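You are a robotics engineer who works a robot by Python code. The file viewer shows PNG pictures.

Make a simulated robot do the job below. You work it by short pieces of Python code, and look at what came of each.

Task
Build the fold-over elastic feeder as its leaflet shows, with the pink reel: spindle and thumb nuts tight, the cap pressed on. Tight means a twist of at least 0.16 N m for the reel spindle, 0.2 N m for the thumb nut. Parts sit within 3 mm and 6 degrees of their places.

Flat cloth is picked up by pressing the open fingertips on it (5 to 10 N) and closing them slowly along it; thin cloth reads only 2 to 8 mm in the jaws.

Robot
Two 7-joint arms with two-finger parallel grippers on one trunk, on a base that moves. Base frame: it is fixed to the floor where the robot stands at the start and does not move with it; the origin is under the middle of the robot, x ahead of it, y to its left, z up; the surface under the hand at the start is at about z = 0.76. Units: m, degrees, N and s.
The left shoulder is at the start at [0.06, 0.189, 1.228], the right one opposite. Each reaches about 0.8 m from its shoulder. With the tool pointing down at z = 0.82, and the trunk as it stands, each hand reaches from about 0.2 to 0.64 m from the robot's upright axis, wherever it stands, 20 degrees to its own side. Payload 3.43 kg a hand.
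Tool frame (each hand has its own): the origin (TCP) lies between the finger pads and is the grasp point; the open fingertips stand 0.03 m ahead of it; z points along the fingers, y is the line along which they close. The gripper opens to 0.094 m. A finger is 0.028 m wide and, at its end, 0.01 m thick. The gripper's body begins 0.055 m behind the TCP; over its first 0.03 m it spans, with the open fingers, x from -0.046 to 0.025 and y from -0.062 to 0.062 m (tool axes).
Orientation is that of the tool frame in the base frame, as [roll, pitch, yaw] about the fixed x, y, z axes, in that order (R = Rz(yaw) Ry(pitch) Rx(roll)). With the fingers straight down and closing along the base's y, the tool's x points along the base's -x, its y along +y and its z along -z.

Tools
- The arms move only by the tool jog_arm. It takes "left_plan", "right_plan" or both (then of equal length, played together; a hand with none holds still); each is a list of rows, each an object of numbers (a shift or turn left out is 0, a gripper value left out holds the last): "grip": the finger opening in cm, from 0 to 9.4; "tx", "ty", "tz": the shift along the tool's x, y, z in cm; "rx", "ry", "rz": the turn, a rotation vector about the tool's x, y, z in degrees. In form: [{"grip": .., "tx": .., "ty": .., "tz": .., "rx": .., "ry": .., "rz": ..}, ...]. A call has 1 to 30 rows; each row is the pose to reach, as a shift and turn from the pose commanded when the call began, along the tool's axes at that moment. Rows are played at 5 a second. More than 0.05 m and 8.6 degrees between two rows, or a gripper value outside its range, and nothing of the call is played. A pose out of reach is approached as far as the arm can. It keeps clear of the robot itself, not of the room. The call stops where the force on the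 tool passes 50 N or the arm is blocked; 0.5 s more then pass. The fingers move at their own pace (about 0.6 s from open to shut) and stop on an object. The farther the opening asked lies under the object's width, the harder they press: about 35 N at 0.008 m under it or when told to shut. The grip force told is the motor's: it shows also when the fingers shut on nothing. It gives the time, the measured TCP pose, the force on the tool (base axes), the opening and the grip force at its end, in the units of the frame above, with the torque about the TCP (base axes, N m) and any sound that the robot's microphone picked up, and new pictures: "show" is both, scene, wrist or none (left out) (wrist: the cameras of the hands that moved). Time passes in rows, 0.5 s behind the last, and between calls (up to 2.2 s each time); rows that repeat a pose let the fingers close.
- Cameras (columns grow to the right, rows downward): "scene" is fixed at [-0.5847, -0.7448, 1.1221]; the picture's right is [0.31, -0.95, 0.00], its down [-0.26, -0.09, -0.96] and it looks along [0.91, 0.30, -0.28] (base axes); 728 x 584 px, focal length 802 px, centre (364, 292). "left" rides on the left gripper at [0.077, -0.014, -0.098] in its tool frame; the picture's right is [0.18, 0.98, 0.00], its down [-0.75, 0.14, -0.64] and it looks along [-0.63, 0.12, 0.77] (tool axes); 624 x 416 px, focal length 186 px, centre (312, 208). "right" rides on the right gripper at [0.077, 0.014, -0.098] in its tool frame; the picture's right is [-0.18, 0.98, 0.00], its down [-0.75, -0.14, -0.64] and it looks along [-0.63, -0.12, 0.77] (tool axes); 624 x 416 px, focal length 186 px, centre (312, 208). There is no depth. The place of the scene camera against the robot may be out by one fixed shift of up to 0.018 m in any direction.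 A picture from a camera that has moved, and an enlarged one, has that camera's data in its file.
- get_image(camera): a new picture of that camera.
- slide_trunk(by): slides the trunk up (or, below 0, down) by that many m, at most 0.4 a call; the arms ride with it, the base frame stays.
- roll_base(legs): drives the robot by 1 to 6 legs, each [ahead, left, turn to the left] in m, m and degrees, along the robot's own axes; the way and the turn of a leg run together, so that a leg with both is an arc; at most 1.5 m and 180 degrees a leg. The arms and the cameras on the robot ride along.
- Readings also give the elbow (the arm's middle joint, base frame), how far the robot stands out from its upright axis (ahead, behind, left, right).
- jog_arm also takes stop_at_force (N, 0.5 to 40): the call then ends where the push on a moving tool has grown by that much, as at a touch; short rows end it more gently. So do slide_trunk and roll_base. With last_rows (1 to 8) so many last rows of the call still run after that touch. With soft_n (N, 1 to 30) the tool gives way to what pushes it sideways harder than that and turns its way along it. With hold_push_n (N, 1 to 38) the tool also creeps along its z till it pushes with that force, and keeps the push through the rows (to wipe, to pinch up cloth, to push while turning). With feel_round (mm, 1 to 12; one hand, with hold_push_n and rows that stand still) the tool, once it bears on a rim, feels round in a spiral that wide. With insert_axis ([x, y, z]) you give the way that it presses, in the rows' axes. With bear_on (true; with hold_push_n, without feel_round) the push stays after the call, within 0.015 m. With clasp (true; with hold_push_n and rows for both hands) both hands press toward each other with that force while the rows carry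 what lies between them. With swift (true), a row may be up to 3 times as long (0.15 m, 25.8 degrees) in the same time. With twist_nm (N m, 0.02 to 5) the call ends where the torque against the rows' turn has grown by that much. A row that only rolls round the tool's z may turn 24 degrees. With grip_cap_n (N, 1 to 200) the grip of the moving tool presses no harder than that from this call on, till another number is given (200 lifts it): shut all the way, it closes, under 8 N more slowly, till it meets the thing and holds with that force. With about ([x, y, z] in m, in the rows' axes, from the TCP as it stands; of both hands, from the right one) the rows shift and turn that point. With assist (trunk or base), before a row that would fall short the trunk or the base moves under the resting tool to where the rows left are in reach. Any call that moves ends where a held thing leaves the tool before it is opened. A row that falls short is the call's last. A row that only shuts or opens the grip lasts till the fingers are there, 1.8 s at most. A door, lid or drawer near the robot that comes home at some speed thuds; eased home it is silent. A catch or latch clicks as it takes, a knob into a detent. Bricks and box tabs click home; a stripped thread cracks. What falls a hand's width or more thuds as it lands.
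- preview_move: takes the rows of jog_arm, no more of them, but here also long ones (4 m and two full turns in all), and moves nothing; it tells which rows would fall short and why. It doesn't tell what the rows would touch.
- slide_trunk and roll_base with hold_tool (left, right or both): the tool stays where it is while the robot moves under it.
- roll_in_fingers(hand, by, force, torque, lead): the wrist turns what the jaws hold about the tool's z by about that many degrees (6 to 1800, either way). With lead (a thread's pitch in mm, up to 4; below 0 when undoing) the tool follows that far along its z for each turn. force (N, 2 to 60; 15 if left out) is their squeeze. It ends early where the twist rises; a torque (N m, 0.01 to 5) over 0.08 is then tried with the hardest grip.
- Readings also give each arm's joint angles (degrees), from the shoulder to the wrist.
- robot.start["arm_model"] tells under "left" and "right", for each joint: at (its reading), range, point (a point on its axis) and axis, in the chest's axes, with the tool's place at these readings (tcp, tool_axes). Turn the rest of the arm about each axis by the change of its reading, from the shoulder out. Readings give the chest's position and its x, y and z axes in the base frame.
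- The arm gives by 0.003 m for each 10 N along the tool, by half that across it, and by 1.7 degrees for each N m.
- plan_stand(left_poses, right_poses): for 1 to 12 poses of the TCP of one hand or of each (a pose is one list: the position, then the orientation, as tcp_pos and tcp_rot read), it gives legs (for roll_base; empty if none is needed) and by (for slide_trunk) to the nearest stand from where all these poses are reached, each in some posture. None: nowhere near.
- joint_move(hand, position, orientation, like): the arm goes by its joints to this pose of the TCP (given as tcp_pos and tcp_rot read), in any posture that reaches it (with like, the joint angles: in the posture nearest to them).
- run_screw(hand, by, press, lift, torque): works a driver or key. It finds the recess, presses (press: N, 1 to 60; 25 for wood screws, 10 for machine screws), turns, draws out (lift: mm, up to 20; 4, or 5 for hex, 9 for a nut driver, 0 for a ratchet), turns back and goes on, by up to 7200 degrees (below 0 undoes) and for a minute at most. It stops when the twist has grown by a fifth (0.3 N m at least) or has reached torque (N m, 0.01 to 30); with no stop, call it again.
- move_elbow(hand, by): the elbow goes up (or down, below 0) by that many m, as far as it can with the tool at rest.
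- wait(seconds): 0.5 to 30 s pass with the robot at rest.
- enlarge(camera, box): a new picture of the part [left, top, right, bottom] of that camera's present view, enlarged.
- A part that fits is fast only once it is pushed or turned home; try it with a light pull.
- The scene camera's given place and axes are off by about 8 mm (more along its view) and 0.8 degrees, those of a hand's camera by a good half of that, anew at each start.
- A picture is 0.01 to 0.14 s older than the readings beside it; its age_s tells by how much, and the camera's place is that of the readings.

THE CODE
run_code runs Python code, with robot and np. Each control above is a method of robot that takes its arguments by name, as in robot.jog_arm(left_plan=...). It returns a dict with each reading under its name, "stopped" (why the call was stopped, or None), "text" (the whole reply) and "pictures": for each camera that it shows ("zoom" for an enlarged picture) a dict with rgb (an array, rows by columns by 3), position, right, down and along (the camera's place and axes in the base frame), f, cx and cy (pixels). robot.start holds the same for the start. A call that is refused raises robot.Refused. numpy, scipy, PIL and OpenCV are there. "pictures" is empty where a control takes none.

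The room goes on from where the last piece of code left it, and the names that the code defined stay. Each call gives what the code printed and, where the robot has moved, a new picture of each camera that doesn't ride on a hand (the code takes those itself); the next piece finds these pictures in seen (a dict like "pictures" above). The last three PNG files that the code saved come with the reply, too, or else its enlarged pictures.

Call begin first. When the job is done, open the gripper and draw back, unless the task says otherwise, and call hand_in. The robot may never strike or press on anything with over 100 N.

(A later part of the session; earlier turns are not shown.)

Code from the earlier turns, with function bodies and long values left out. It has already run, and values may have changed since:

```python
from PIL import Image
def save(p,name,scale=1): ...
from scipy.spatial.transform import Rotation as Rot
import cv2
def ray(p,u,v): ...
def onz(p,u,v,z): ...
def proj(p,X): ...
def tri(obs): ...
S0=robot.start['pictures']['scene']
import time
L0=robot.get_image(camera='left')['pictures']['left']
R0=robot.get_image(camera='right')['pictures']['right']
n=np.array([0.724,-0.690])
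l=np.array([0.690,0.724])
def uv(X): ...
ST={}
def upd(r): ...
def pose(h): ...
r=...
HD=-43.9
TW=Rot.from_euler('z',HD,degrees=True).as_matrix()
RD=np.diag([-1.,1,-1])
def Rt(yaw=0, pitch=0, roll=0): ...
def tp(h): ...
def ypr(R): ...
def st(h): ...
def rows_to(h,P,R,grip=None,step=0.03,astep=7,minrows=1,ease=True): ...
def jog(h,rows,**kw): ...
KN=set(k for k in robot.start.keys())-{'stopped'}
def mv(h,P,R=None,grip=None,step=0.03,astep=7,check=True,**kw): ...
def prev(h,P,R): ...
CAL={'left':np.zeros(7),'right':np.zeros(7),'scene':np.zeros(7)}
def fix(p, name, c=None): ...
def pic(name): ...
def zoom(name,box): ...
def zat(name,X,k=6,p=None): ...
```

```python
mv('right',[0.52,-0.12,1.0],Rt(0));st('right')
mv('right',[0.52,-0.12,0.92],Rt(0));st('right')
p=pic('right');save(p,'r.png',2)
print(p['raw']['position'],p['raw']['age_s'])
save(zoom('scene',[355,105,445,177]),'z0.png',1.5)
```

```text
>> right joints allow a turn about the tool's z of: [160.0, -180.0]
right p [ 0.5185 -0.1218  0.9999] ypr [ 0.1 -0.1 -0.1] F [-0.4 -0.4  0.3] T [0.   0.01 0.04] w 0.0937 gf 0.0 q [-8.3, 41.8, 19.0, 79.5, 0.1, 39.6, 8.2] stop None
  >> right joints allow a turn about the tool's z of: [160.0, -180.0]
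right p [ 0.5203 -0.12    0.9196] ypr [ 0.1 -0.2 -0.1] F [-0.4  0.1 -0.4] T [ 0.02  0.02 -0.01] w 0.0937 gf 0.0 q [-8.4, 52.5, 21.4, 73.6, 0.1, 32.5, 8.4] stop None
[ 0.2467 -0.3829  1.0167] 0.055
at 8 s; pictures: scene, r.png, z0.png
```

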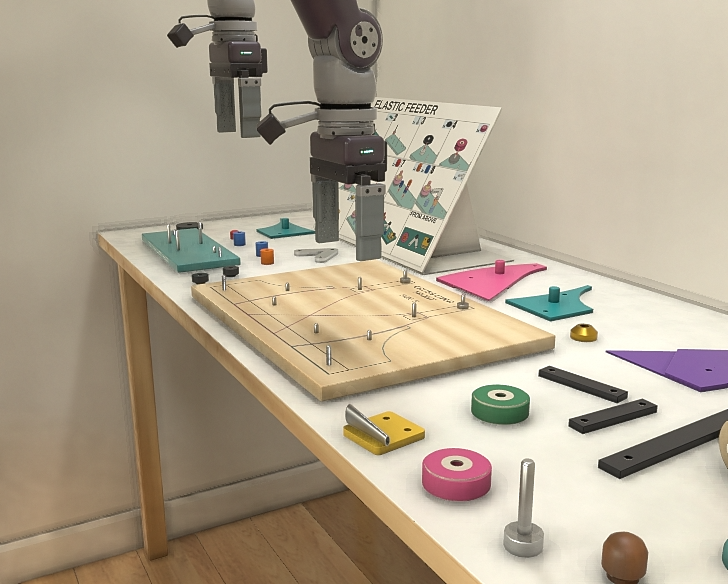

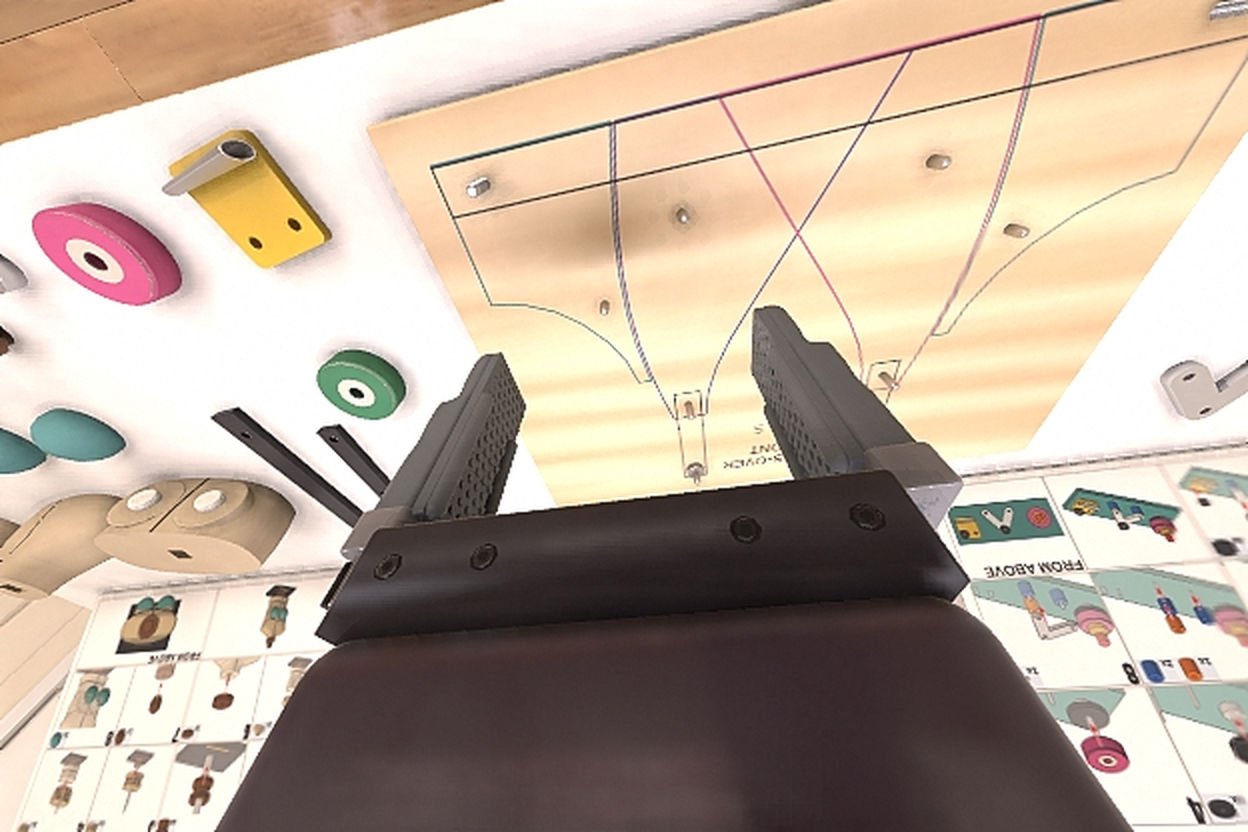

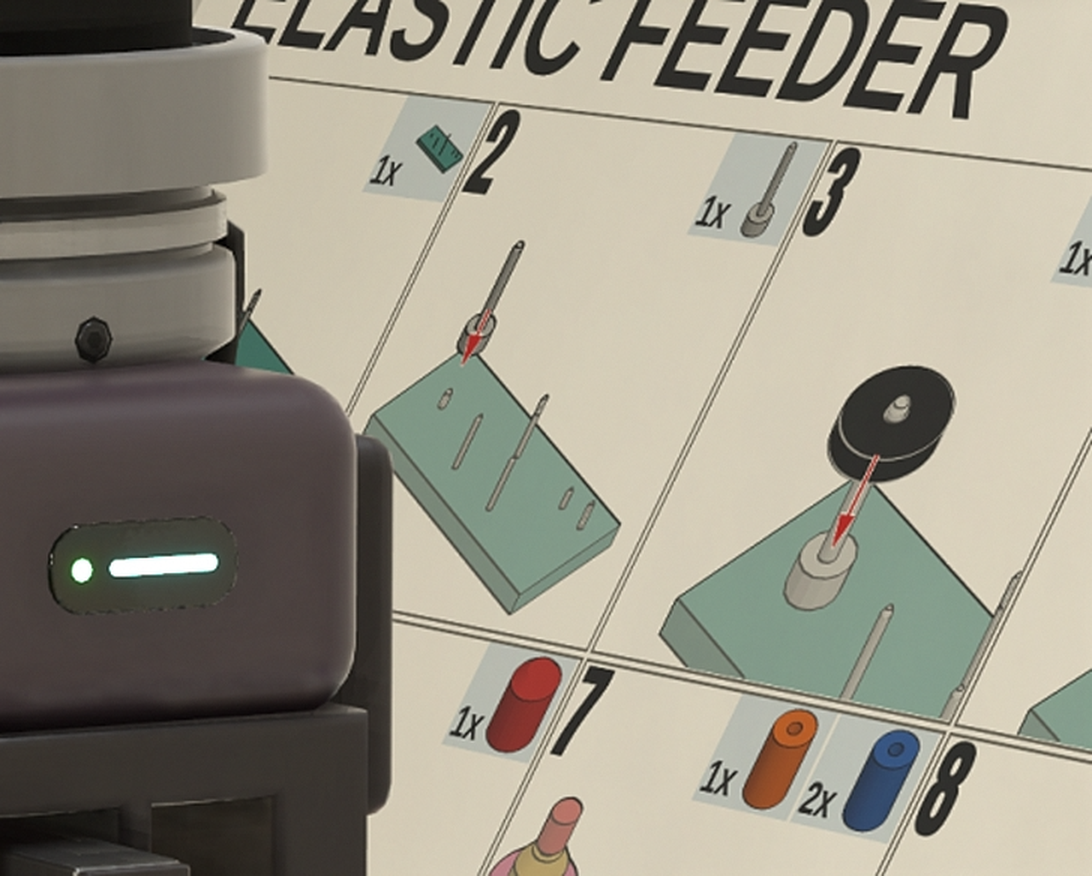

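```python
KN|={"right joints allow a turn about the tool's z of","left joints allow a turn about the tool's z of"}
pix=[(432,168),(454,217),(491,304),(722,98),(749,150),(797,234),(867,124),(911,51),(613,182),(1028,87),(1177,171)]
FE=np.array([onz(p,u/2,v/2,0.785) for u,v in pix]);print(FE)
def visible(h,p,X):
    H,W=p['rgb'].shape[:2]
    if (np.array(X)-p['position'])@p['along']<0.03: return False
    u,v=proj(p,X)
    if not(15<u<W-15 and 12<v<H-15): return False
    if h=='right':
        polys=[[(490,335),(530,345),(545,420),(530,500),(730,480),(735,295),(790,290),(850,340),(990,470),(1000,600),(1200,832),(180,832),(300,600),(330,500),(420,390)]]
    else:
        polys=[[(470,300),(515,305),(515,400),(480,490),(740,510),(715,410),(750,345),(790,350),(950,560),(1100,832),(130,832),(230,570),(300,450),(410,340)]]
    return all(cv2.pointPolygonTest(np.array(q,np.float32),(float(u*2),float(v*2)),False)<0 for q in polys)
VIEWS={'right':[],'left':[]}
def grab(h,FE):
    p=pic(h);d={}
    for i,X in enumerate(FE):
        if visible(h,p,X): d[i]=zat(h,X,4,p)
    VIEWS[h].append(dict(p=p,z=d,tcp=tp(h)));print(len(d),end=' ')
t0=time.time()
grab('right',FE)
for P,y,pt,ro in [([0.52,-0.12,0.87],0,0,0),([0.52,-0.08,0.88],50,0,0),([0.50,-0.05,0.88],100,0,0),([0.46,-0.10,0.88],150,0,0)]:
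    r=mv('right',P,Rt(y,pt,ro));st('right');grab('right',FE)
print(time.time()-t0)
save(VIEWS['right'][-1]['p'],'r.png',1.5)
```

```text
[[ 0.449  -0.2081  0.785 ]
 [ 0.4725 -0.2077  0.785 ]
 [ 0.5242 -0.2082  0.785 ]
 [ 0.4488 -0.0588  0.785 ]
 [ 0.4717 -0.0456  0.785 ]
 [ 0.5172 -0.0173  0.785 ]
 [ 0.4717  0.011   0.785 ]
 [ 0.4482  0.0244  0.785 ]
 [ 0.4725 -0.1165  0.785 ]
 [ 0.4712  0.0818  0.785 ]
 [ 0.5222  0.1749  0.785 ]]
11 right p [ 0.5196 -0.1194  0.8698] ypr [-0.   0.3  0.2] F [-0.1 -0.2 -0.8] T [-0.03 -0.01 -0.02] w 0.0937 gf 0.0 q [-8.5, 59.8, 22.1, 68.9, 0.2, 28.6, 8.3] stop None
10 right p [ 0.522  -0.0794  0.8802] ypr [50.  -0.2  0.3] F [-0.  -0.3  0. ] T [ 0.01 -0.01  0.  ] w 0.0937 gf 0.0 q [-13.3, 59.8, 20.9, 67.4, -0.1, 32.0, -36.5] stop None
6 right p [ 0.499  -0.0508  0.8813] ypr [100.    0.1  -0.5] F [1.  0.3 0.1] T [ 0.01 -0.   -0.03] w 0.0937 gf 0.1 q [-17.4, 57.0, 23.3, 70.8, 0.2, 28.4, -82.7] stop None
7 right p [ 0.4604 -0.0984  0.88  ] ypr [150.1  -0.    0.2] F [-0.3 -0.3 -0.3] T [-0.02 -0.02  0.01] w 0.0937 gf 0.1 q [-12.7, 49.0, 29.7, 81.5, -0.5, 19.8, -136.9] stop None
7 39.59690308570862
at 15 s; pictures: scene, r.png
```

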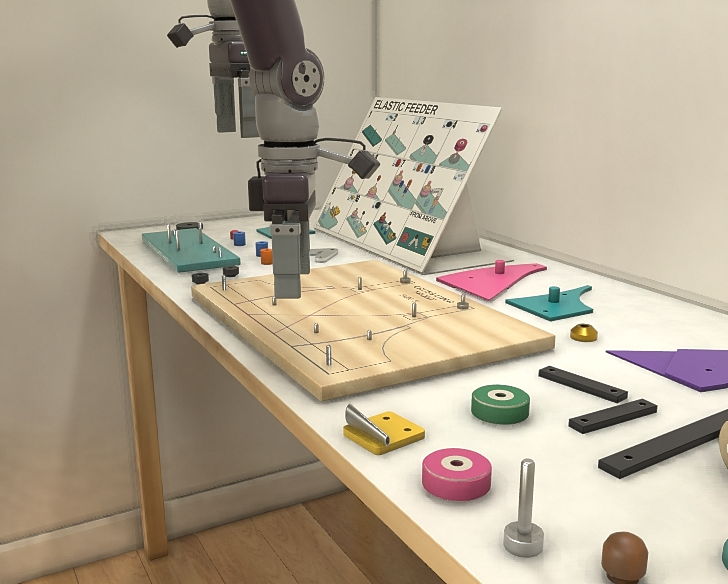

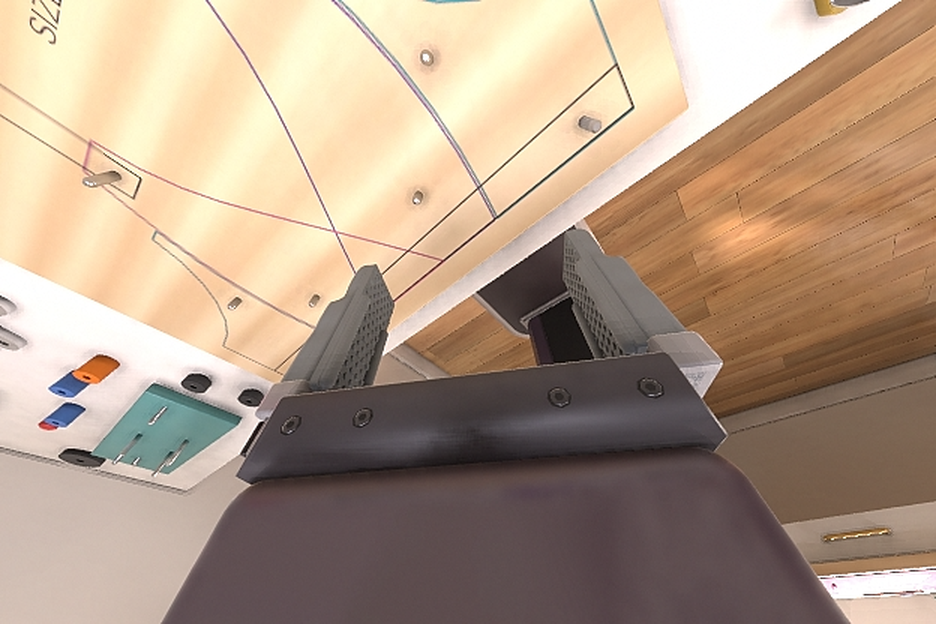

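```python
for P,y,pt,ro in [([0.50,-0.10,0.93],70,0,0),([0.52,-0.12,0.88],-50,0,0),([0.50,-0.12,0.88],-100,0,0),([0.46,-0.08,0.88],-150,0,0),([0.50,-0.10,0.93],-70,0,0),([0.52,-0.10,0.90],0,25,0),([0.47,-0.10,0.90],0,-25,0),([0.5,-0.10,0.90],0,0,25),([0.5,-0.10,0.90],0,0,-25),([0.5,-0.12,0.98],0,0,0)]:
    r=mv('right',P,Rt(y,pt,ro));st('right');grab('right',FE)
```

```text
right p [ 0.4995 -0.1021  0.9307] ypr [69.6 -0.1  0.4] F [ 0.5 -0.2  0.5] T [-0.04  0.03 -0.02] w 0.0937 gf 0.0 q [-11.1, 47.4, 24.5, 77.3, 0.0, 30.9, -58.2] stop None
7 right p [ 0.5199 -0.1191  0.8792] ypr [-50.    0.4   0.2] F [-0.7  0.2  0. ] T [0. 0. 0.] w 0.0937 gf 0.1 q [-8.6, 57.5, 23.9, 68.6, -0.2, 29.5, 58.8] stop None
6 right p [ 0.5003 -0.1203  0.8798] ypr [-100.    -0.1   -0.1] F [ 0.7 -0.   0.5] T [0.03 0.01 0.03] w 0.0937 gf 0.1 q [-8.8, 53.9, 26.6, 72.9, 0.3, 26.5, 108.7] stop None
6 right p [ 0.4606 -0.0806  0.8795] ypr [-150.1    0.1    0.1] F [-0.9  0.2  0.4] T [-0.03  0.    0.  ] w 0.0937 gf 0.1 q [-15.2, 49.1, 30.5, 79.2, -0.3, 21.2, 165.7] stop None
8 right p [ 0.4985 -0.099   0.9302] ypr [-69.7  -0.2  -0. ] F [0.2 0.1 0. ] T [ 0.03 -0.    0.02] w 0.0937 gf 0.1 q [-11.4, 46.5, 26.0, 76.6, 0.4, 30.8, 80.8] stop None
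7 right p [ 0.5207 -0.0999  0.9013] ypr [ 0.1 25.2 -0.1] F [ 0.5 -0.9  0.1] T [ 0.02  0.01 -0.01] w 0.0937 gf 0.1 q [-13.3, 28.2, 68.9, 56.0, -69.2, 6.0, 81.1] stop None
5   >> right hand out of reach, approached as far as the arm can: row 8 (row 8: joint 6 at its end (1 is at the shoulder); short by 0.004 m and 4.0 degrees)
right p [ 0.4741 -0.0999  0.8995] ypr [ -0.1 -21.2   0.1] F [-0.  -0.7 -0.7] T [ 0.01 -0.    0.05] w 0.0937 gf 0.2 q [-10.2, 77.3, -12.2, 81.0, 4.6, 54.6, 6.9] stop None
8 right p [ 0.5009 -0.1     0.9004] ypr [-0.2 -0.1 24.9] F [-0.1  0.6  0.1] T [0.03 0.01 0.03] w 0.0937 gf 0.1 q [-0.2, 69.1, -6.2, 95.3, 51.5, 32.6, -46.3] stop None
11 right p [ 0.4986 -0.1     0.9017] ypr [  0.    0.4 -25. ] F [ 0.1 -1.1 -0.6] T [-0.01  0.01  0.01] w 0.0937 gf 0.1 q [-21.7, 73.2, -8.3, 87.0, -35.2, 43.2, 51.0] stop None
9 right p [ 0.5016 -0.1207  0.9774] ypr [ 0.2 -0.2  0.2] F [-0.  -0.3 -0.2] T [0.01 0.01 0.  ] w 0.0937 gf 0.1 q [-8.6, 56.4, -8.7, 100.9, 0.5, 31.5, 8.0] stop None
11
at 38 s; pictures: scene, 174_zoom.png, 175_zoom.png, 176_zoom.png
```

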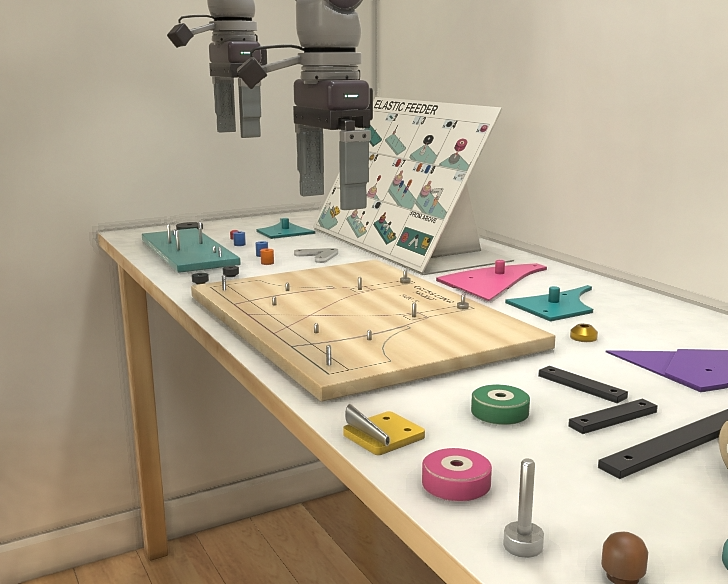

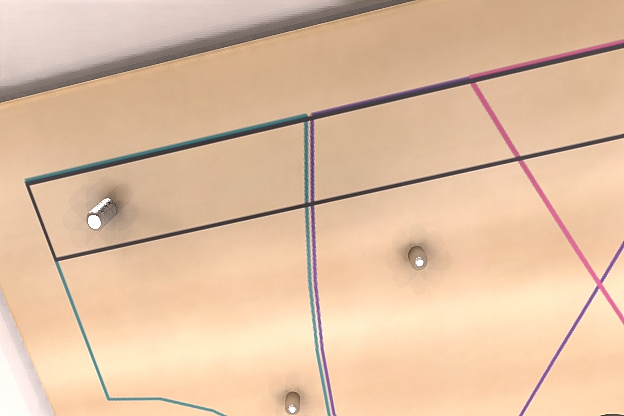

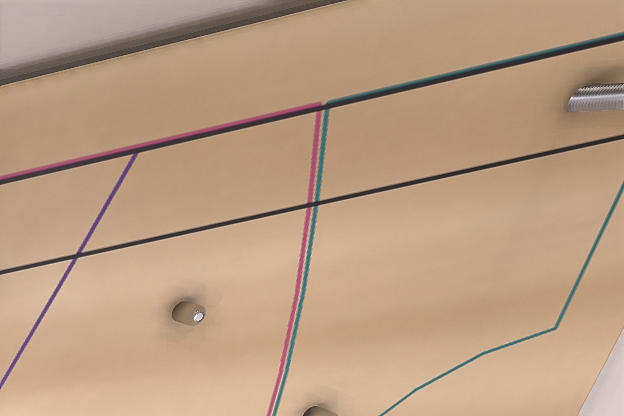

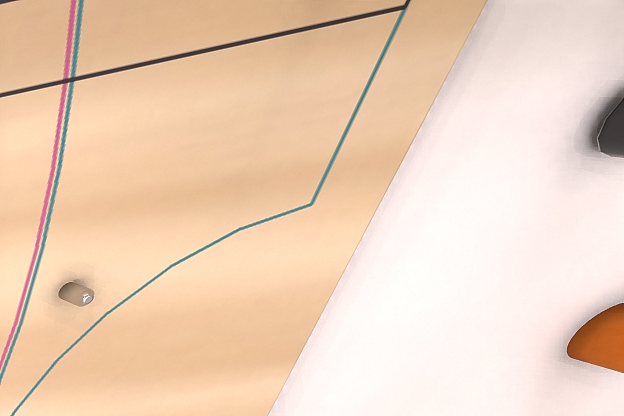

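```python
from scipy.optimize import least_squares
def projN(p,X):
    d=X-p['position'];a=d@p['along']
    return np.stack([p['cx']+p['f']*(d@p['right'])/a,p['cy']+p['f']*(d@p['down'])/a],-1)
PO=0.5 # pixel-centre offset: image coordinate = index+PO
def ortho(p,C,half=0.02,res=0.0001):
    # top view on plane z=C[2]; up = +u (away), left = +v
    n=int(round(half/res));g=np.arange(-n,n+1)*res
    X=np.zeros((2*n+1,2*n+1,3));X[...,0]=C[0]-g[:,None];X[...,1]=C[1]-g[None,:];X[...,2]=C[2]
    q=(projN(p,X)-PO).astype(np.float32)
    return cv2.remap(p['rgb'],q[...,0],q[...,1],cv2.INTER_CUBIC,borderMode=cv2.BORDER_REPLICATE)
def lines(im):
    g=im[...,0].astype(np.float32)*0.5+im[...,1]*0.5
    bg=cv2.GaussianBlur(cv2.morphologyEx(g,cv2.MORPH_CLOSE,np.ones((31,31),np.uint8)),(0,0),5)
    return cv2.GaussianBlur(1-g/(bg+1),(0,0),2)
TEMPL={}
def match(h,FE,search=0.014):
    obs=[]
    for j,V in enumerate(VIEWS[h]):
        for i,z in V['z'].items():
            z=fix(z,h)
            im=lines(ortho(z,FE[i],0.007+search))
            res=cv2.matchTemplate(im,TEMPL[i],cv2.TM_CCOEFF_NORMED)
            _,mx,_,(x,y)=cv2.minMaxLoc(res)
            if mx<0.75 or x in(0,res.shape[1]-1) or y in(0,res.shape[0]-1): continue
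            dx=(res[y,x+1]-res[y,x-1])/(2*(2*res[y,x]-res[y,x+1]-res[y,x-1]));dy=(res[y+1,x]-res[y-1,x])/(2*(2*res[y,x]-res[y+1,x]-res[y-1,x]))
            c=(res.shape[0]-1)/2
            X=FE[i]+np.array([-(y+dy-c)*1e-4,-(x+dx-c)*1e-4,0])
            obs.append((j,i,z,proj(z,X),mx))
    return obs
def bundle(h,obs,FE,perview=False,fixF=False):
    nv=len(VIEWS[h]);nf=len(FE)
    def f(x):
        c=x[:7];F=FE if fixF else x[7:7+3*nf].reshape(-1,3);out=[]
        pv=x[7+3*nf:].reshape(-1,6) if perview else None
        for j,i,z,q,mx in obs:
            cc=c.copy()
            if perview: cc[:6]+=pv[j]
            zz=fix(z,h,cc);out.append((proj(zz,F[i])-q)/zz['f']*np.linalg.norm(F[i]-zz['position'])*1000)
        out=np.concatenate(out)
        if perview: out=np.concatenate([out/0.05,(pv/np.array([3e-4]*3+[1e-3]*3)).ravel()])
        return out
    x0=np.concatenate([CAL[h],FE.ravel()]+([np.zeros(6*nv)] if perview else []))
    s=least_squares(f,x0,loss='soft_l1',x_scale=1e-3)
    return s
for i in range(len(FE)): TEMPL[i]=lines(ortho(VIEWS['right'][0]['z'][i],FE[i],0.012))[50:-50,50:-50]
obs=match('right',FE);print(len(obs))
s=bundle('right',obs,FE);print(s.x[:7],np.degrees(s.x[3:6]),np.std(s.fun));print(s.x[7:].reshape(-1,3))
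Image.fromarray(np.hstack([(np.clip(TEMPL[i],0,1)*255).astype(np.uint8) for i in range(len(FE))])).save('t.png')
```

```text
Traceback (most recent call last):
  File "code11", line 48, in <module>
    obs=match('right',FE);print(len(obs))
  File "code11", line 24, in match
    res=cv2.matchTemplate(im,TEMPL[i],cv2.TM_CCOEFF_NORMED)
cv2.error: OpenCV(4.12.0) /io/opencv/modules/imgproc/src/templmatch.cpp:1168: error: (-215:Assertion failed) (depth == CV_8U || depth == CV_32F) && type == _templ.type() && _img.dims() <= 2 in function 'matchTemplate'
at 38 s; pictures: none, as the robot has not moved
```

```python
def lines(im):
    g=(im[...,0].astype(np.float32)*0.5+im[...,1]*0.5).astype(np.float32)
    bg=cv2.GaussianBlur(cv2.morphologyEx(g,cv2.MORPH_CLOSE,np.ones((31,31),np.uint8)),(0,0),5)
    return cv2.GaussianBlur(1-g/(bg+1),(0,0),2).astype(np.float32)
for i in range(len(FE)): TEMPL[i]=lines(ortho(VIEWS['right'][0]['z'][i],FE[i],0.012))[50:-50,50:-50].copy()
obs=match('right',FE);print(len(obs))
s=bundle('right',obs,FE);print(s.x[:7],np.degrees(s.x[3:6]),np.std(s.fun));print(s.x[7:].reshape(-1,3))
for j in range(len(VIEWS['right'])):
    m=np.array([o[0]==j for o in obs]);print(j,m.sum(),s.fun.reshape(-1,2)[m].mean(0),s.fun.reshape(-1,2)[m].std(0))
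Image.fromarray(np.hstack([(np.clip(TEMPL[i],0,1)*255).astype(np.uint8) for i in range(len(FE))])).save('t.png')
```

```text
119
[-0.0023 -0.0012  0.0012 -0.0025  0.0055 -0.0053 -0.002 ] [-0.1436  0.3153 -0.3027] 0.8303451563896985
[[ 0.4495 -0.2115  0.7817]
 [ 0.4731 -0.2107  0.782 ]
 [ 0.526  -0.2117  0.7801]
 [ 0.4481 -0.0606  0.7803]
 [ 0.4712 -0.0471  0.7804]
 [ 0.517  -0.018   0.781 ]
 [ 0.4709  0.011   0.7795]
 [ 0.4468  0.0242  0.78  ]
 [ 0.4727 -0.1189  0.7806]
 [ 0.47    0.0841  0.7788]
 [ 0.5201  0.1752  0.7823]]
0 11 [-0.2446 -0.1708] [0.3521 0.2206]
1 10 [-1.3287  0.6115] [0.5573 0.3796]
2 6 [0.3256 0.5562] [0.6873 0.3407]
3 7 [ 0.217  -0.2956] [0.275  0.2586]
4 7 [-0.3715 -0.6873] [0.5805 0.2418]
5 7 [-0.6492  0.4392] [0.4015 0.3204]
6 6 [-1.0963 -0.2247] [0.2857 0.1955]
7 6 [-0.6171  0.0323] [0.2759 0.2224]
8 8 [1.9679 1.1341] [0.1852 0.4278]
9 7 [-0.0234 -1.1662] [0.1267 0.0807]
10 5 [-0.0253 -1.0286] [0.0866 0.2241]
11 8 [ 1.1339 -0.539 ] [0.3679 0.3863]
12 11 [ 0.9104 -0.1532] [0.8038 0.351 ]
13 9 [0.4703 0.2711] [0.511  0.1596]
14 11 [-0.2747  0.4232] [0.5513 0.2327]
at 38 s; pictures: t.png
```

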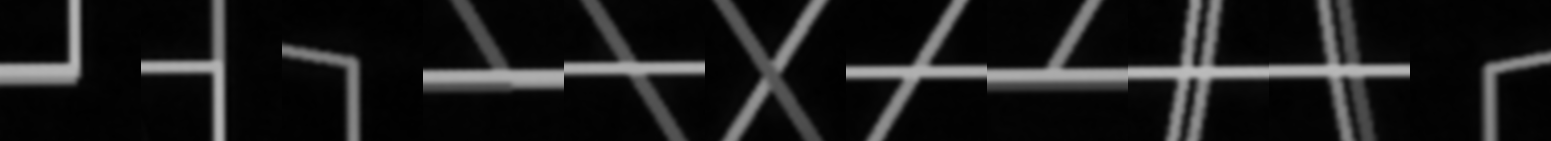

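```python
def fixfast(z,c):
    raw=z['raw']
    if '_R' not in raw:
        Rc=np.array([raw['right'],raw['down'],raw['along']]).T
        U,_,Vt=np.linalg.svd(Rc);raw['_R']=TW.T@U@Vt;raw['_p']=TW.T@np.array(raw['position'])
    return raw['_p']+raw['_R']@c[:3],raw['_R']@cv2.Rodrigues(np.array(c[3:6],float))[0]
def bundle2(h,obs,FE,sp=6e-4,sr=3e-3,fixF=False):
    nv=len(VIEWS[h]);nf=len(FE)
    J=np.array([o[0] for o in obs]);I=np.array([o[1] for o in obs])
    Q=np.array([[(o[3][0]-o[2]['cx'])/o[2]['raw']['f'],(o[3][1]-o[2]['cy'])/o[2]['raw']['f']] for o in obs])
    def f(x):
        c=x[:7];F=FE if fixF else x[7:7+3*nf].reshape(-1,3);pv=x[7+3*nf:].reshape(-1,6)
        PR=[fixfast(VIEWS[h][j]['p'],c[:6]+pv[j]) for j in range(nv)]
        P=np.array([a for a,b in PR])[J];R=np.array([b for a,b in PR])[J]
        d=np.einsum('nij,ni->nj',R,F[I]-P)
        e=(d[:,:2]/d[:,2:]*(1+c[6])-Q)*d[:,2:]*1000
        return np.concatenate([e.ravel()/0.05,(pv/np.array([sp]*3+[sr]*3)).ravel(),[c[6]/0.003],(x[7:7+3*nf]-FE.ravel())/0.1])
    x0=np.concatenate([CAL[h],FE.ravel(),np.zeros(6*nv)])
    s=least_squares(f,x0,loss='soft_l1',f_scale=2,x_scale=1e-3)
    cov=np.linalg.inv(s.jac.T@s.jac)
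    print('cal',s.x[:3]*1000,np.degrees(s.x[3:6]),s.x[6],'+-',np.sqrt(np.diag(cov))[:7]*1000)
    print('res mm',np.std(s.fun[:2*len(obs)])*0.05)
    return s.x[:7],s.x[7:7+3*nf].reshape(-1,3),s.x[7+3*nf:].reshape(-1,6)
CAL['right']=s.x[:7].copy();FE=s.x[7:].reshape(-1,3).copy();FE[:,2]=FE[:,2].mean()
for it in range(2):
    obs=match('right',FE,0.006)
    c,F,pv=bundle2('right',obs,FE);CAL['right']=c;FE=F.copy()
print(F);print(np.hstack([pv[:,:3]*1000,np.degrees(pv[:,3:])]).round(2));print(pv.std(0)[:3]*1000,np.degrees(pv.std(0)[3:]))
# camera pose relative to read tcp
for V in VIEWS['right'][:6]:
    P,R=V['tcp'];cp,cR=fixfast(V['p'],np.zeros(6));print(R.T@(cp-P),(R.T@cR)[:,2])
```

```text
cal [-1.7895 -0.9089  0.7793] [ 0.0402 -0.005   0.0836] 0.00012509075306466402 +- [0.2912 0.5772 0.8326 0.9717 2.3452 2.7542 0.6139]
res mm 0.010127478017228896
cal [-1.7937 -0.8938  0.8295] [ 0.0473 -0.0032  0.0813] -9.789016147067158e-05 +- [0.2909 0.5779 0.8329 0.9736 2.3477 2.7558 0.6133]
res mm 0.008504727573270268
[[ 0.4483 -0.212   0.7795]
 [ 0.4723 -0.2116  0.7795]
 [ 0.5249 -0.212   0.7795]
 [ 0.4481 -0.0599  0.7795]
 [ 0.4715 -0.0465  0.7795]
 [ 0.5178 -0.0176  0.7795]
 [ 0.4715  0.0113  0.7795]
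 [ 0.4475  0.0251  0.7795]
 [ 0.4723 -0.1187  0.7795]
 [ 0.471   0.0836  0.7795]
 [ 0.523   0.1787  0.7795]]
[[-0.63  0.31  0.1   0.08  0.07 -0.04]
 [-1.17  0.47 -0.47 -0.   -0.06  0.09]
 [ 0.64 -0.26  1.54 -0.02 -0.03  0.01]
 [-0.16  0.38 -0.6   0.03  0.04  0.  ]
 [-0.25 -0.12 -0.6   0.   -0.05 -0.01]
 [ 0.04  0.68 -0.68 -0.07 -0.07 -0.  ]
 [-0.73  0.34 -0.17  0.07 -0.07  0.03]
 [-0.21 -0.08 -0.09 -0.03 -0.1   0.07]
 [ 0.88  0.46  0.44 -0.09  0.1  -0.02]
 [ 0.24 -0.78  0.13  0.04 -0.02 -0.02]
 [-0.24 -1.1   0.45  0.04 -0.05 -0.08]
 [ 1.46 -0.17 -0.14  0.02  0.11 -0.08]
 [ 0.64 -0.12  1.24  0.02  0.02 -0.06]
 [ 0.35 -0.22 -0.47 -0.02  0.03  0.06]
 [-0.55 -0.02  0.07 -0.06  0.07  0.05]]
[0.6673 0.4646 0.6309] [0.0473 0.0665 0.0524]
[ 0.0774  0.0152 -0.0969] [-0.632  -0.1186  0.7659]
[ 0.0759  0.0158 -0.0969] [-0.6316 -0.1171  0.7664]
[ 0.0777  0.0146 -0.1003] [-0.6307 -0.1207  0.7666]
[ 0.0756  0.0135 -0.0962] [-0.6322 -0.1169  0.7659]
[ 0.0747  0.0156 -0.0973] [-0.6305 -0.1182  0.7671]
[ 0.0755  0.0146 -0.0962] [-0.6293 -0.1203  0.7678]
at 38 s; pictures: none, as the robot has not moved
```

```python
def pnp(h,obs_j,F,V):
    Q=np.array([[(o[3][0]-o[2]['cx'])/o[2]['raw']['f'],(o[3][1]-o[2]['cy'])/o[2]['raw']['f']] for o in obs_j]);X=F[[o[1] for o in obs_j]]
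    def f(c):
        P,R=fixfast(V['p'],CAL[h][:6]+c);d=(X-P)@R
        return ((d[:,:2]/d[:,2:]*(1+CAL[h][6])-Q)*d[:,2:]*1000).ravel()
    s=least_squares(f,np.zeros(6),x_scale=1e-3,loss='soft_l1',f_scale=0.1)
    return fixfast(V['p'],CAL[h][:6]+s.x)+(np.std(s.fun),)
def rel(h,t=(0,0,0),rv=(0,0,0),grip=None,step=0.03,astep=8,hold=1,n=None,**kw):
    # t in m along tool axes, rv in degrees
    t=np.array(t,float);rv=np.array(rv,float)
    n=n or int(max(1,np.ceil(np.linalg.norm(t)/step),np.ceil(np.linalg.norm(rv)/astep)))
    rows=[]
    for i in range(1,n+1):
        s=i/n;row=dict(zip(['tx','ty','tz','rx','ry','rz'],[float(a) for a in list(t*100*s)+list(rv*s)]))
        if grip is not None: row['grip']=float(grip)
        rows.append(row)
    return jog(h,rows+[rows[-1]]*hold,**kw)
mv('right',[0.50,-0.08,0.90],Rt(0));st('right')
n0=len(VIEWS['right'])
grab('right',FE)
for a in(-60,-60,120,60,60,-120):
    rel('right',rv=(0,0,a),astep=15,hold=2);st('right');grab('right',FE)
obs=match('right',FE,0.006)
PP=[]
for j in range(n0,len(VIEWS['right'])):
    P,R,e=pnp('right',[o for o in obs if o[0]==j],FE,VIEWS['right'][j]);PP.append((P,R));print(P,e)
Image.new('RGB',(8,8)).save('t.png')
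```

```text
right p [ 0.4999 -0.081   0.9013] ypr [ 0.2 -0.  -0.1] F [0.2 0.7 0.2] T [ 0.01 -0.03 -0.01] w 0.0937 gf 0.0 q [-13.7, 66.9, -5.7, 93.3, -0.3, 25.4, 13.8] stop None
11   >> left_mean force: [0.1, 0.05, -0.08] | right_mean force: [0.28, 0.58, -0.11]
right p [ 0.4995 -0.0804  0.9011] ypr [60.1 -0.3  0. ] F [ 0.1 -0.2  0. ] T [-0.01  0.01 -0.03] w 0.0937 gf 0.0 q [-13.9, 66.1, -3.9, 92.1, -0.3, 25.6, -45.9] stop None
5   >> left_mean force: [0.23, -0.19, -0.02] | right_mean force: [-0.13, -0.03, -0.11]
right p [ 0.5012 -0.0791  0.9008] ypr [120.2  -0.2   0.4] F [ 0.4  0.6 -1.3] T [ 0.01 -0.01  0.  ] w 0.0937 gf 0.1 q [-14.0, 65.4, -2.3, 90.9, -0.7, 26.1, -105.4] stop None
7   >> left_mean force: [-0.06, 0.47, 0.25] | right_mean force: [-0.31, 0.19, -0.28]
right p [ 0.4994 -0.0798  0.9026] ypr [-0.  -0.2 -0. ] F [ 0.3 -0.6 -0.6] T [-0.   -0.03  0.  ] w 0.0937 gf 0.1 q [-13.9, 63.6, 1.0, 89.3, -0.1, 26.2, 14.1] stop None
11   >> left_mean force: [0.32, 0.03, 0.12] | right_mean force: [0.06, 0.48, -0.11]
right p [ 0.4991 -0.08    0.8994] ypr [-60.1   0.2  -0.2] F [0.2 0.2 0.1] T [0.   0.01 0.01] w 0.0937 gf 0.0 q [-13.9, 62.8, 2.7, 88.5, -0.2, 25.9, 74.2] stop None
6   >> left_mean force: [0.05, 0.24, -0.08] | right_mean force: [0.05, 0.07, 0.19]
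right p [ 0.4995 -0.0797  0.8998] ypr [-120.1    0.3   -0.1] F [-0.4  0.7 -0.1] T [-0.02 -0.01  0.  ] w 0.0937 gf 0.1 q [-14.0, 62.2, 4.0, 87.5, -0.6, 26.3, 134.6] stop None
8   >> left_mean force: [0.48, 0.12, 0.08] | right_mean force: [-0.66, -0.2, -0.01]
right p [ 0.4993 -0.08    0.9011] ypr [ 0.2 -0.  -0.3] F [-0.1  0.6 -0.1] T [-0.04 -0.01  0.02] w 0.0937 gf 0.0 q [-14.1, 61.0, 6.5, 86.0, -0.8, 26.3, 14.8] stop None
11 [ 0.4225 -0.0689  0.9973] 0.011316898317438807
[ 0.4503 -0.1401  0.9966] 0.01087218374713073
[ 0.528  -0.1512  0.9973] 0.012131284638484738
[ 0.4224 -0.0667  0.998 ] 0.013183545817460191
[ 0.4713 -0.0066  0.9966] 0.010657434270799473
[ 0.5487 -0.0186  0.9968] 0.040290503687883734
[ 0.4221 -0.0662  0.9965] 0.011042678134921245
at 49 s; pictures: scene, t.png
```

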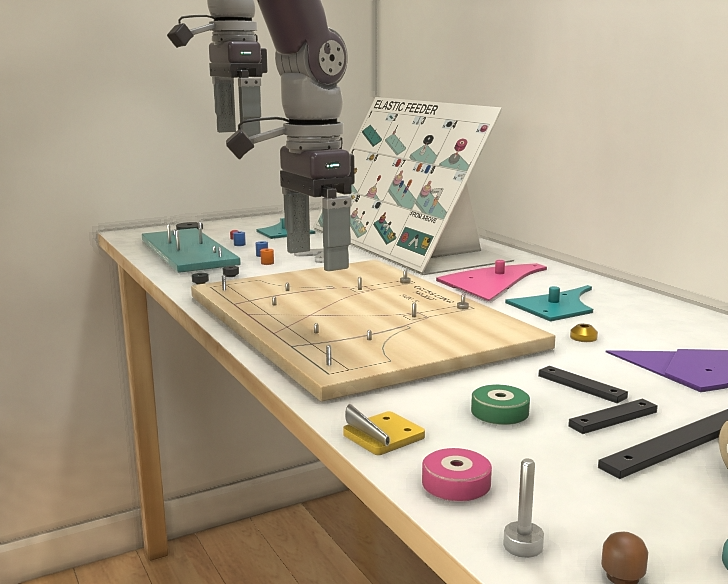

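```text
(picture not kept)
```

```python
c,F,pv=bundle2('right',obs,FE,sp=6e-4,sr=1.1e-3);CAL['right']=c;FE=F.copy()
def toolcam(h,pv):
    ps=[];Rs=[]
    for j,V in enumerate(VIEWS[h]):
        P,R=V['tcp'];cp,cR=fixfast(V['p'],CAL[h][:6]+pv[j]);ps.append(R.T@(cp-P));Rs.append(R.T@cR)
    ps=np.array(ps);Rm=Rot.from_matrix(Rs).mean()
    print('cam in tool',ps.mean(0)*1000,'sd',ps.std(0)*1000,(Rot.from_matrix(Rs)*Rm.inv()).as_rotvec(degrees=True).std(0))
    return ps.mean(0),Rm.as_matrix()
TC={}
TC['right']=toolcam('right',pv);print(TC['right'][1].T)
def tool_from_cam(h,cp,cR):
    R=cR@TC[h][1].T;return cp-R@TC[h][0],R
for j,V in enumerate(VIEWS['right']):
    P,R=tool_from_cam('right',*fixfast(V['p'],CAL['right'][:6]+pv[j]))
    P2,R2=tool_from_cam('right',*fixfast(V['p'],CAL['right'][:6]))
    print(j,P,ypr(R).round(2),'tcp-true',((V['tcp'][0]-P)*1000).round(1),'camread-true',((P2-P)*1000).round(1))
```

```text
cal [-2.0034 -0.8057  0.8845] [0.0496 0.0345 0.0362] -0.00015189551672311315 +- [0.2075 0.5519 0.7913 0.4218 1.1873 1.3997 0.4937]
res mm 0.013808866423004688
cam in tool [ 77.1163  12.57   -96.4939] sd [0.6759 0.6932 0.7364] [0.075  0.0654 0.0599]
[[-0.1844  0.9829 -0.001 ]
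 [-0.7542 -0.1421 -0.6411]
 [-0.6302 -0.1175  0.7675]]
0 [ 0.5197 -0.1199  0.919 ] [ 0.06 -0.13 -0.01] tcp-true [ 0.7 -0.2  0.6] camread-true [ 0.1  0.4 -0.1]
1 [ 0.5202 -0.1192  0.8699] [0.04 0.34 0.16] tcp-true [-0.6 -0.2 -0.1] camread-true [ 0.3  1.2 -0.7]
2 [ 0.5216 -0.0794  0.8816] [49.98 -0.21  0.1 ] tcp-true [ 0.4 -0.  -1.4] camread-true [-0.  -0.9  1.2]
3 [ 0.4994 -0.0498  0.8806] [100.06   0.18  -0.41] tcp-true [-0.4 -1.   0.7] camread-true [ 0.2  0.4 -0.7]
4 [ 0.4587 -0.0988  0.8801] [150.1   -0.01   0.17] tcp-true [ 1.7  0.3 -0.1] camread-true [-0.5  0.4 -0.5]
5 [ 0.5001 -0.1012  0.9302] [69.46 -0.17  0.31] tcp-true [-0.6 -0.9  0.5] camread-true [-0.1 -0.  -1.2]
6 [ 0.5196 -0.119   0.879 ] [-49.96   0.3    0.22] tcp-true [ 0.3 -0.1  0.2] camread-true [ 0.8  0.4 -0.3]
7 [ 0.4993 -0.1188  0.8803] [-100.05   -0.1    -0.12] tcp-true [ 1.  -1.5 -0.5] camread-true [ 0.3 -0.1 -0.2]
8 [ 0.4597 -0.0794  0.8804] [-150.12    0.22    0.08] tcp-true [ 0.8 -1.2 -0.9] camread-true [ 0.5  1.6 -0.1]
9 [ 0.4984 -0.0985  0.9311] [-69.66  -0.2    0.04] tcp-true [ 0.1 -0.5 -0.9] camread-true [-0.  -0.6  0.6]
10 [ 0.5199 -0.0996  0.9011] [ 0.14 25.25 -0.02] tcp-true [ 0.7 -0.2  0.2] camread-true [0.4 0.2 1.2]
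11 [ 0.4741 -0.1004  0.8996] [ -0.05 -21.24   0.14] tcp-true [-0.1  0.4 -0.1] camread-true [ 0.1 -1.8 -0.1]
12 [ 0.5004 -0.1005  0.9006] [-0.07 -0.15 24.88] tcp-true [ 0.6  0.5 -0.2] camread-true [-0.6 -1.   0.6]
13 [ 0.4991 -0.0997  0.9006] [  0.04   0.28 -24.99] tcp-true [-0.6 -0.3  1.1] camread-true [ 0.4 -0.5 -0. ]
14 [ 0.5008 -0.1205  0.9779] [ 0.24 -0.21  0.21] tcp-true [ 0.8 -0.2 -0.5] camread-true [-0.1  0.4 -0.1]
15 [ 0.4994 -0.0815  0.9009] [ 0.22 -0.   -0.14] tcp-true [0.4 0.5 0.4] camread-true [-0.4 -0.   0.7]
16 [ 0.4992 -0.0796  0.9   ] [60.14 -0.19 -0.  ] tcp-true [ 0.3 -0.8  1.1] camread-true [-1.5  0.2  1.2]
17 [ 0.4996 -0.0789  0.9005] [120.17  -0.18   0.4 ] tcp-true [ 1.6 -0.1  0.3] camread-true [-0.5 -0.2  0.2]
18 [ 0.499  -0.0797  0.9013] [-0.11 -0.22 -0.1 ] tcp-true [ 0.4 -0.1  1.3] camread-true [ 0.  -0.  -0.3]
19 [ 0.4986 -0.0799  0.9002] [-60.14   0.08  -0.09] tcp-true [ 0.5 -0.  -0.8] camread-true [-1.   0.  -0.1]
20 [ 0.4991 -0.0795  0.9006] [-120.11    0.33    0.02] tcp-true [ 0.3 -0.2 -0.8] camread-true [ 0.6 -0.1  0.4]
21 [ 0.4993 -0.0794  0.9002] [ 0.12  0.05 -0.36] tcp-true [-0.1 -0.5  0.9] camread-true [ 0.4 -0.3 -0.8]
at 49 s; pictures: none, as the robot has not moved
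```

```python
KN|={'left_mean force','right_mean force'}
mv('right',[0.45,-0.40,0.97],Rt(0));st('right')
for P,y,pt,ro in [([0.52,0.10,0.98],0,0,0),([0.52,0.03,0.92],0,0,0),([0.52,0.03,0.87],0,0,0),([0.50,0.03,0.88],-50,0,0),([0.48,0.03,0.88],-100,0,0),([0.46,0.03,0.88],-145,0,0),([0.50,0.05,0.93],-70,0,0),([0.52,0.05,0.88],50,0,0),([0.49,0.05,0.88],100,0,0),([0.46,0.05,0.88],140,0,0),([0.50,0.05,0.93],70,0,0),([0.52,0.05,0.90],0,18,0),([0.47,0.05,0.90],0,-18,0),([0.5,0.05,0.90],0,0,22),([0.5,0.05,0.90],0,0,-22),([0.5,0.08,0.96],0,0,0)]:
    r=mv('left',P,Rt(y,pt,ro));st('left');grab('left',FE)
save(VIEWS['left'][-1]['p'],'l.png',1.5)
```

```text
right p [ 0.4504 -0.4012  0.9686] ypr [-0.   0.1 -0.1] F [ 0.1 -0.2 -0.6] T [-0.04 -0.01  0.03] w 0.0937 gf 0.0 q [28.7, 49.2, 7.7, 92.1, 0.1, 30.8, -28.6] stop None
left p [0.5194 0.1014 0.9836] ypr [ 0.1 -0.2  0. ] F [0.5 1.1 0. ] T [-0.02 -0.01 -0.02] w 0.0939 gf 0.2 q [-10.8, 50.2, 7.5, 85.2, -0.1, 37.0, 10.8] stop None
10 left p [0.5185 0.0293 0.9169] ypr [0.1 0.3 0.1] F [ 0.7  0.1 -0.2] T [-0.03 -0.04 -0.01] w 0.0939 gf 0.0 q [-19.2, 61.5, 8.1, 76.0, -0.2, 34.2, 19.4] stop None
10 left p [0.5214 0.0326 0.8693] ypr [-0.4 -0.   0.2] F [-0.1  0.1 -0.7] T [ 0.06 -0.06  0.  ] w 0.0939 gf 0.1 q [-18.9, 69.1, 8.4, 70.0, -0.1, 32.5, 18.6] stop None
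9 left p [0.5006 0.0268 0.8825] ypr [-50.1   0.2  -0.1] F [ 0.4 -0.3  0.3] T [-0.01 -0.01  0.01] w 0.0939 gf 0.2 q [-20.0, 63.3, 11.5, 76.0, 0.4, 29.0, -30.5] stop None
5 left p [0.4801 0.0317 0.8789] ypr [-99.7  -0.   -0.1] F [-0.3  0.6  0.2] T [-0.01 -0.01  0.02] w 0.0939 gf 0.2 q [-20.6, 60.1, 14.6, 80.2, 0.0, 25.1, -79.2] stop None
7 left p [0.4592 0.0279 0.8795] ypr [-145.3   -0.1    0. ] F [-1.3  0.4 -0.6] T [-0.01 -0.01 -0.02] w 0.0939 gf 0.1 q [-22.0, 57.0, 17.2, 84.0, -0.5, 21.7, -122.8] stop None
7 left p [0.5    0.0524 0.9304] ypr [-69.7  -0.   -0.3] F [-0.6  0.1  0.4] T [ 0.01 -0.01  0.  ] w 0.0939 gf 0.1 q [-17.3, 53.9, 13.9, 80.8, 0.3, 31.5, -52.8] stop None
6 left p [0.5208 0.0486 0.8797] ypr [49.8  0.3  0. ] F [-0.4 -0.6 -0.5] T [-0.03  0.01  0.03] w 0.0939 gf 0.1 q [-17.0, 64.2, 13.6, 69.9, -0.5, 32.0, 67.3] stop None
5 left p [0.4895 0.0499 0.8804] ypr [100.5  -0.2   0.1] F [0.2 0.7 0.6] T [ 0.    0.01 -0.01] w 0.0939 gf 0.1 q [-17.8, 61.3, 15.8, 77.4, 0.7, 25.4, 117.7] stop None
7 left p [0.4599 0.0497 0.8816] ypr [139.6  -0.    0.2] F [-0.4 -0.1  0.5] T [-0.02 -0.03  0.02] w 0.0939 gf 0.1 q [-19.0, 56.8, 19.4, 83.5, 0.5, 20.2, 158.2] stop None
8 left p [0.5023 0.0509 0.9285] ypr [70.   0.1  0. ] F [-0.3  0.3 -0.5] T [ 0.01  0.04 -0.02] w 0.0939 gf 0.1 q [-17.4, 55.2, 15.2, 78.8, -0.2, 30.6, 87.6] stop None
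6 left p [0.519  0.0505 0.8989] ypr [-0.3 18.1  0.3] F [ 0.6 -0.3 -0.1] T [-0.01 -0.01 -0.01] w 0.0939 gf 0.0 q [-19.5, 48.6, 32.7, 76.3, -50.4, 8.0, 68.3] stop None
6 left p [0.4679 0.0495 0.902 ] ypr [  0.1 -18.   -0.4] F [-0.1 -0.1 -0.7] T [ 0.    0.03 -0.03] w 0.0939 gf 0.0 q [-16.3, 73.5, -4.0, 77.8, 7.0, 49.8, 11.1] stop None
8 left p [0.5018 0.0501 0.8986] ypr [-0.  -0.  22.2] F [ 0.8 -1.  -0.3] T [-0.   -0.01 -0.02] w 0.0939 gf 0.1 q [-26.2, 74.2, -2.9, 76.0, -28.1, 46.3, 48.2] stop None
7 left p [0.4996 0.0492 0.8997] ypr [  0.1   0.3 -21.8] F [-0.9 -0.6  0.7] T [0.03 0.01 0.  ] w 0.0939 gf 0.1 q [-8.2, 64.0, 6.4, 86.8, 50.5, 28.5, -38.0] stop None
11 left p [0.4994 0.0806 0.9612] ypr [ 0.  -0.4 -0.2] F [-0.4  0.7 -0.6] T [-0.04  0.03  0.  ] w 0.0939 gf 0.1 q [-13.7, 56.9, -0.4, 93.3, 0.7, 30.3, 12.9] stop None
11
at 84 s; pictures: scene, l.png
```

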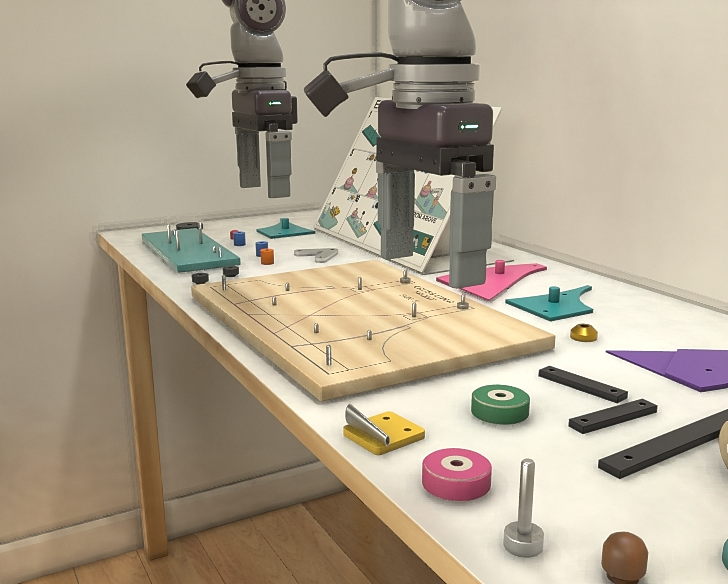

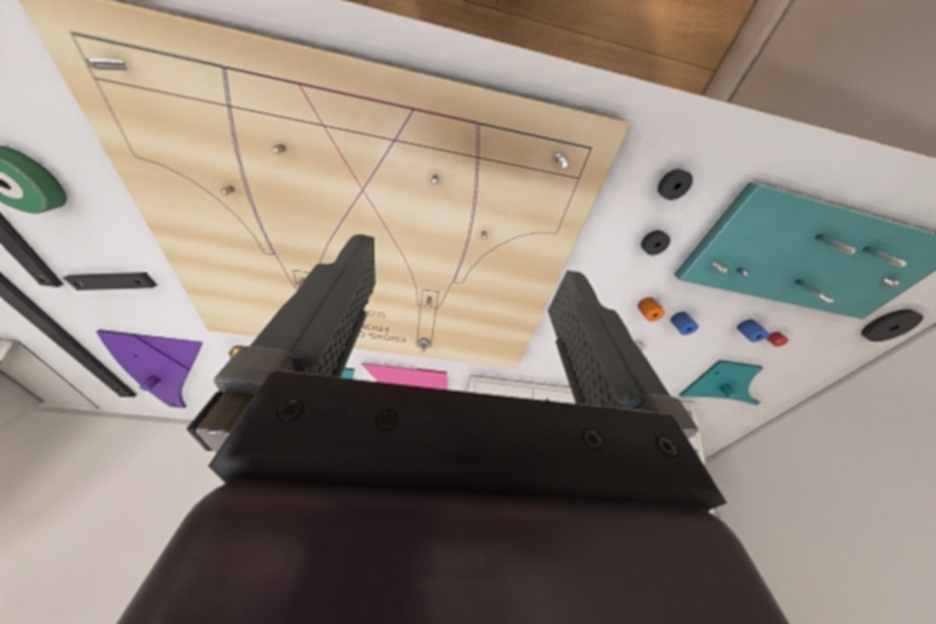

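```python
for it in range(2):
    obsL=match('left',FE,0.012 if it==0 else 0.006);print(len(obsL))
    c,F,pvL=bundle2('left',obsL,FE,sp=6e-4,sr=1.1e-3);CAL['left']=c
print((F-FE)*1000)
TC['left']=toolcam('left',pvL);print(TC['left'][1].T)
# scene: the board's points
Sp=pic('scene')
zs=[zat('scene',X,6,Sp) for X in FE]
ims=[ortho(z,X,0.03,0.0002) for z,X in zip(zs,FE)]
Image.fromarray(np.vstack([np.hstack(ims[:4]),np.hstack(ims[4:8]),np.hstack(ims[8:]+[ims[0]*0])])).save('t.png')
save(VIEWS['left'][2]['z'][5],'l.png')
```

```text
123
cal [-1.6255 -3.0157  2.0115] [-0.0374  0.0591 -0.11  ] 0.00026798257479368595 +- [0.2441 0.6654 0.8663 0.5439 1.3755 1.6195 0.5807]
res mm 0.01225985426916574
123
cal [-1.6394 -3.028   2.0771] [-0.0368  0.0637 -0.1094] 8.279715883316741e-06 +- [0.244  0.659  0.8602 0.5477 1.3687 1.6115 0.5834]
res mm 0.01362110821871988
[[-0.3456 -1.7911  0.9569]
 [-0.1594 -1.833   0.9779]
 [ 0.1128 -1.744   1.1087]
 [-0.1055 -0.7817  1.0342]
 [ 0.0765 -0.7298  1.0168]
 [ 0.4085 -0.6212  0.9585]
 [ 0.1703 -0.3494  0.945 ]
 [ 0.033  -0.2099  0.9866]
 [-0.0361 -1.2268  0.9453]
 [ 0.2797  0.0836  0.9805]
 [ 0.7686  0.6023  0.9028]]
cam in tool [ 77.6172 -15.6476 -94.0659] sd [0.4291 0.5966 0.5323] [0.0598 0.0739 0.1002]
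[[ 0.1868  0.9824  0.0002]
 [-0.7528  0.1433 -0.6424]
 [-0.6312  0.1198  0.7663]]
at 84 s; pictures: t.png, l.png
```

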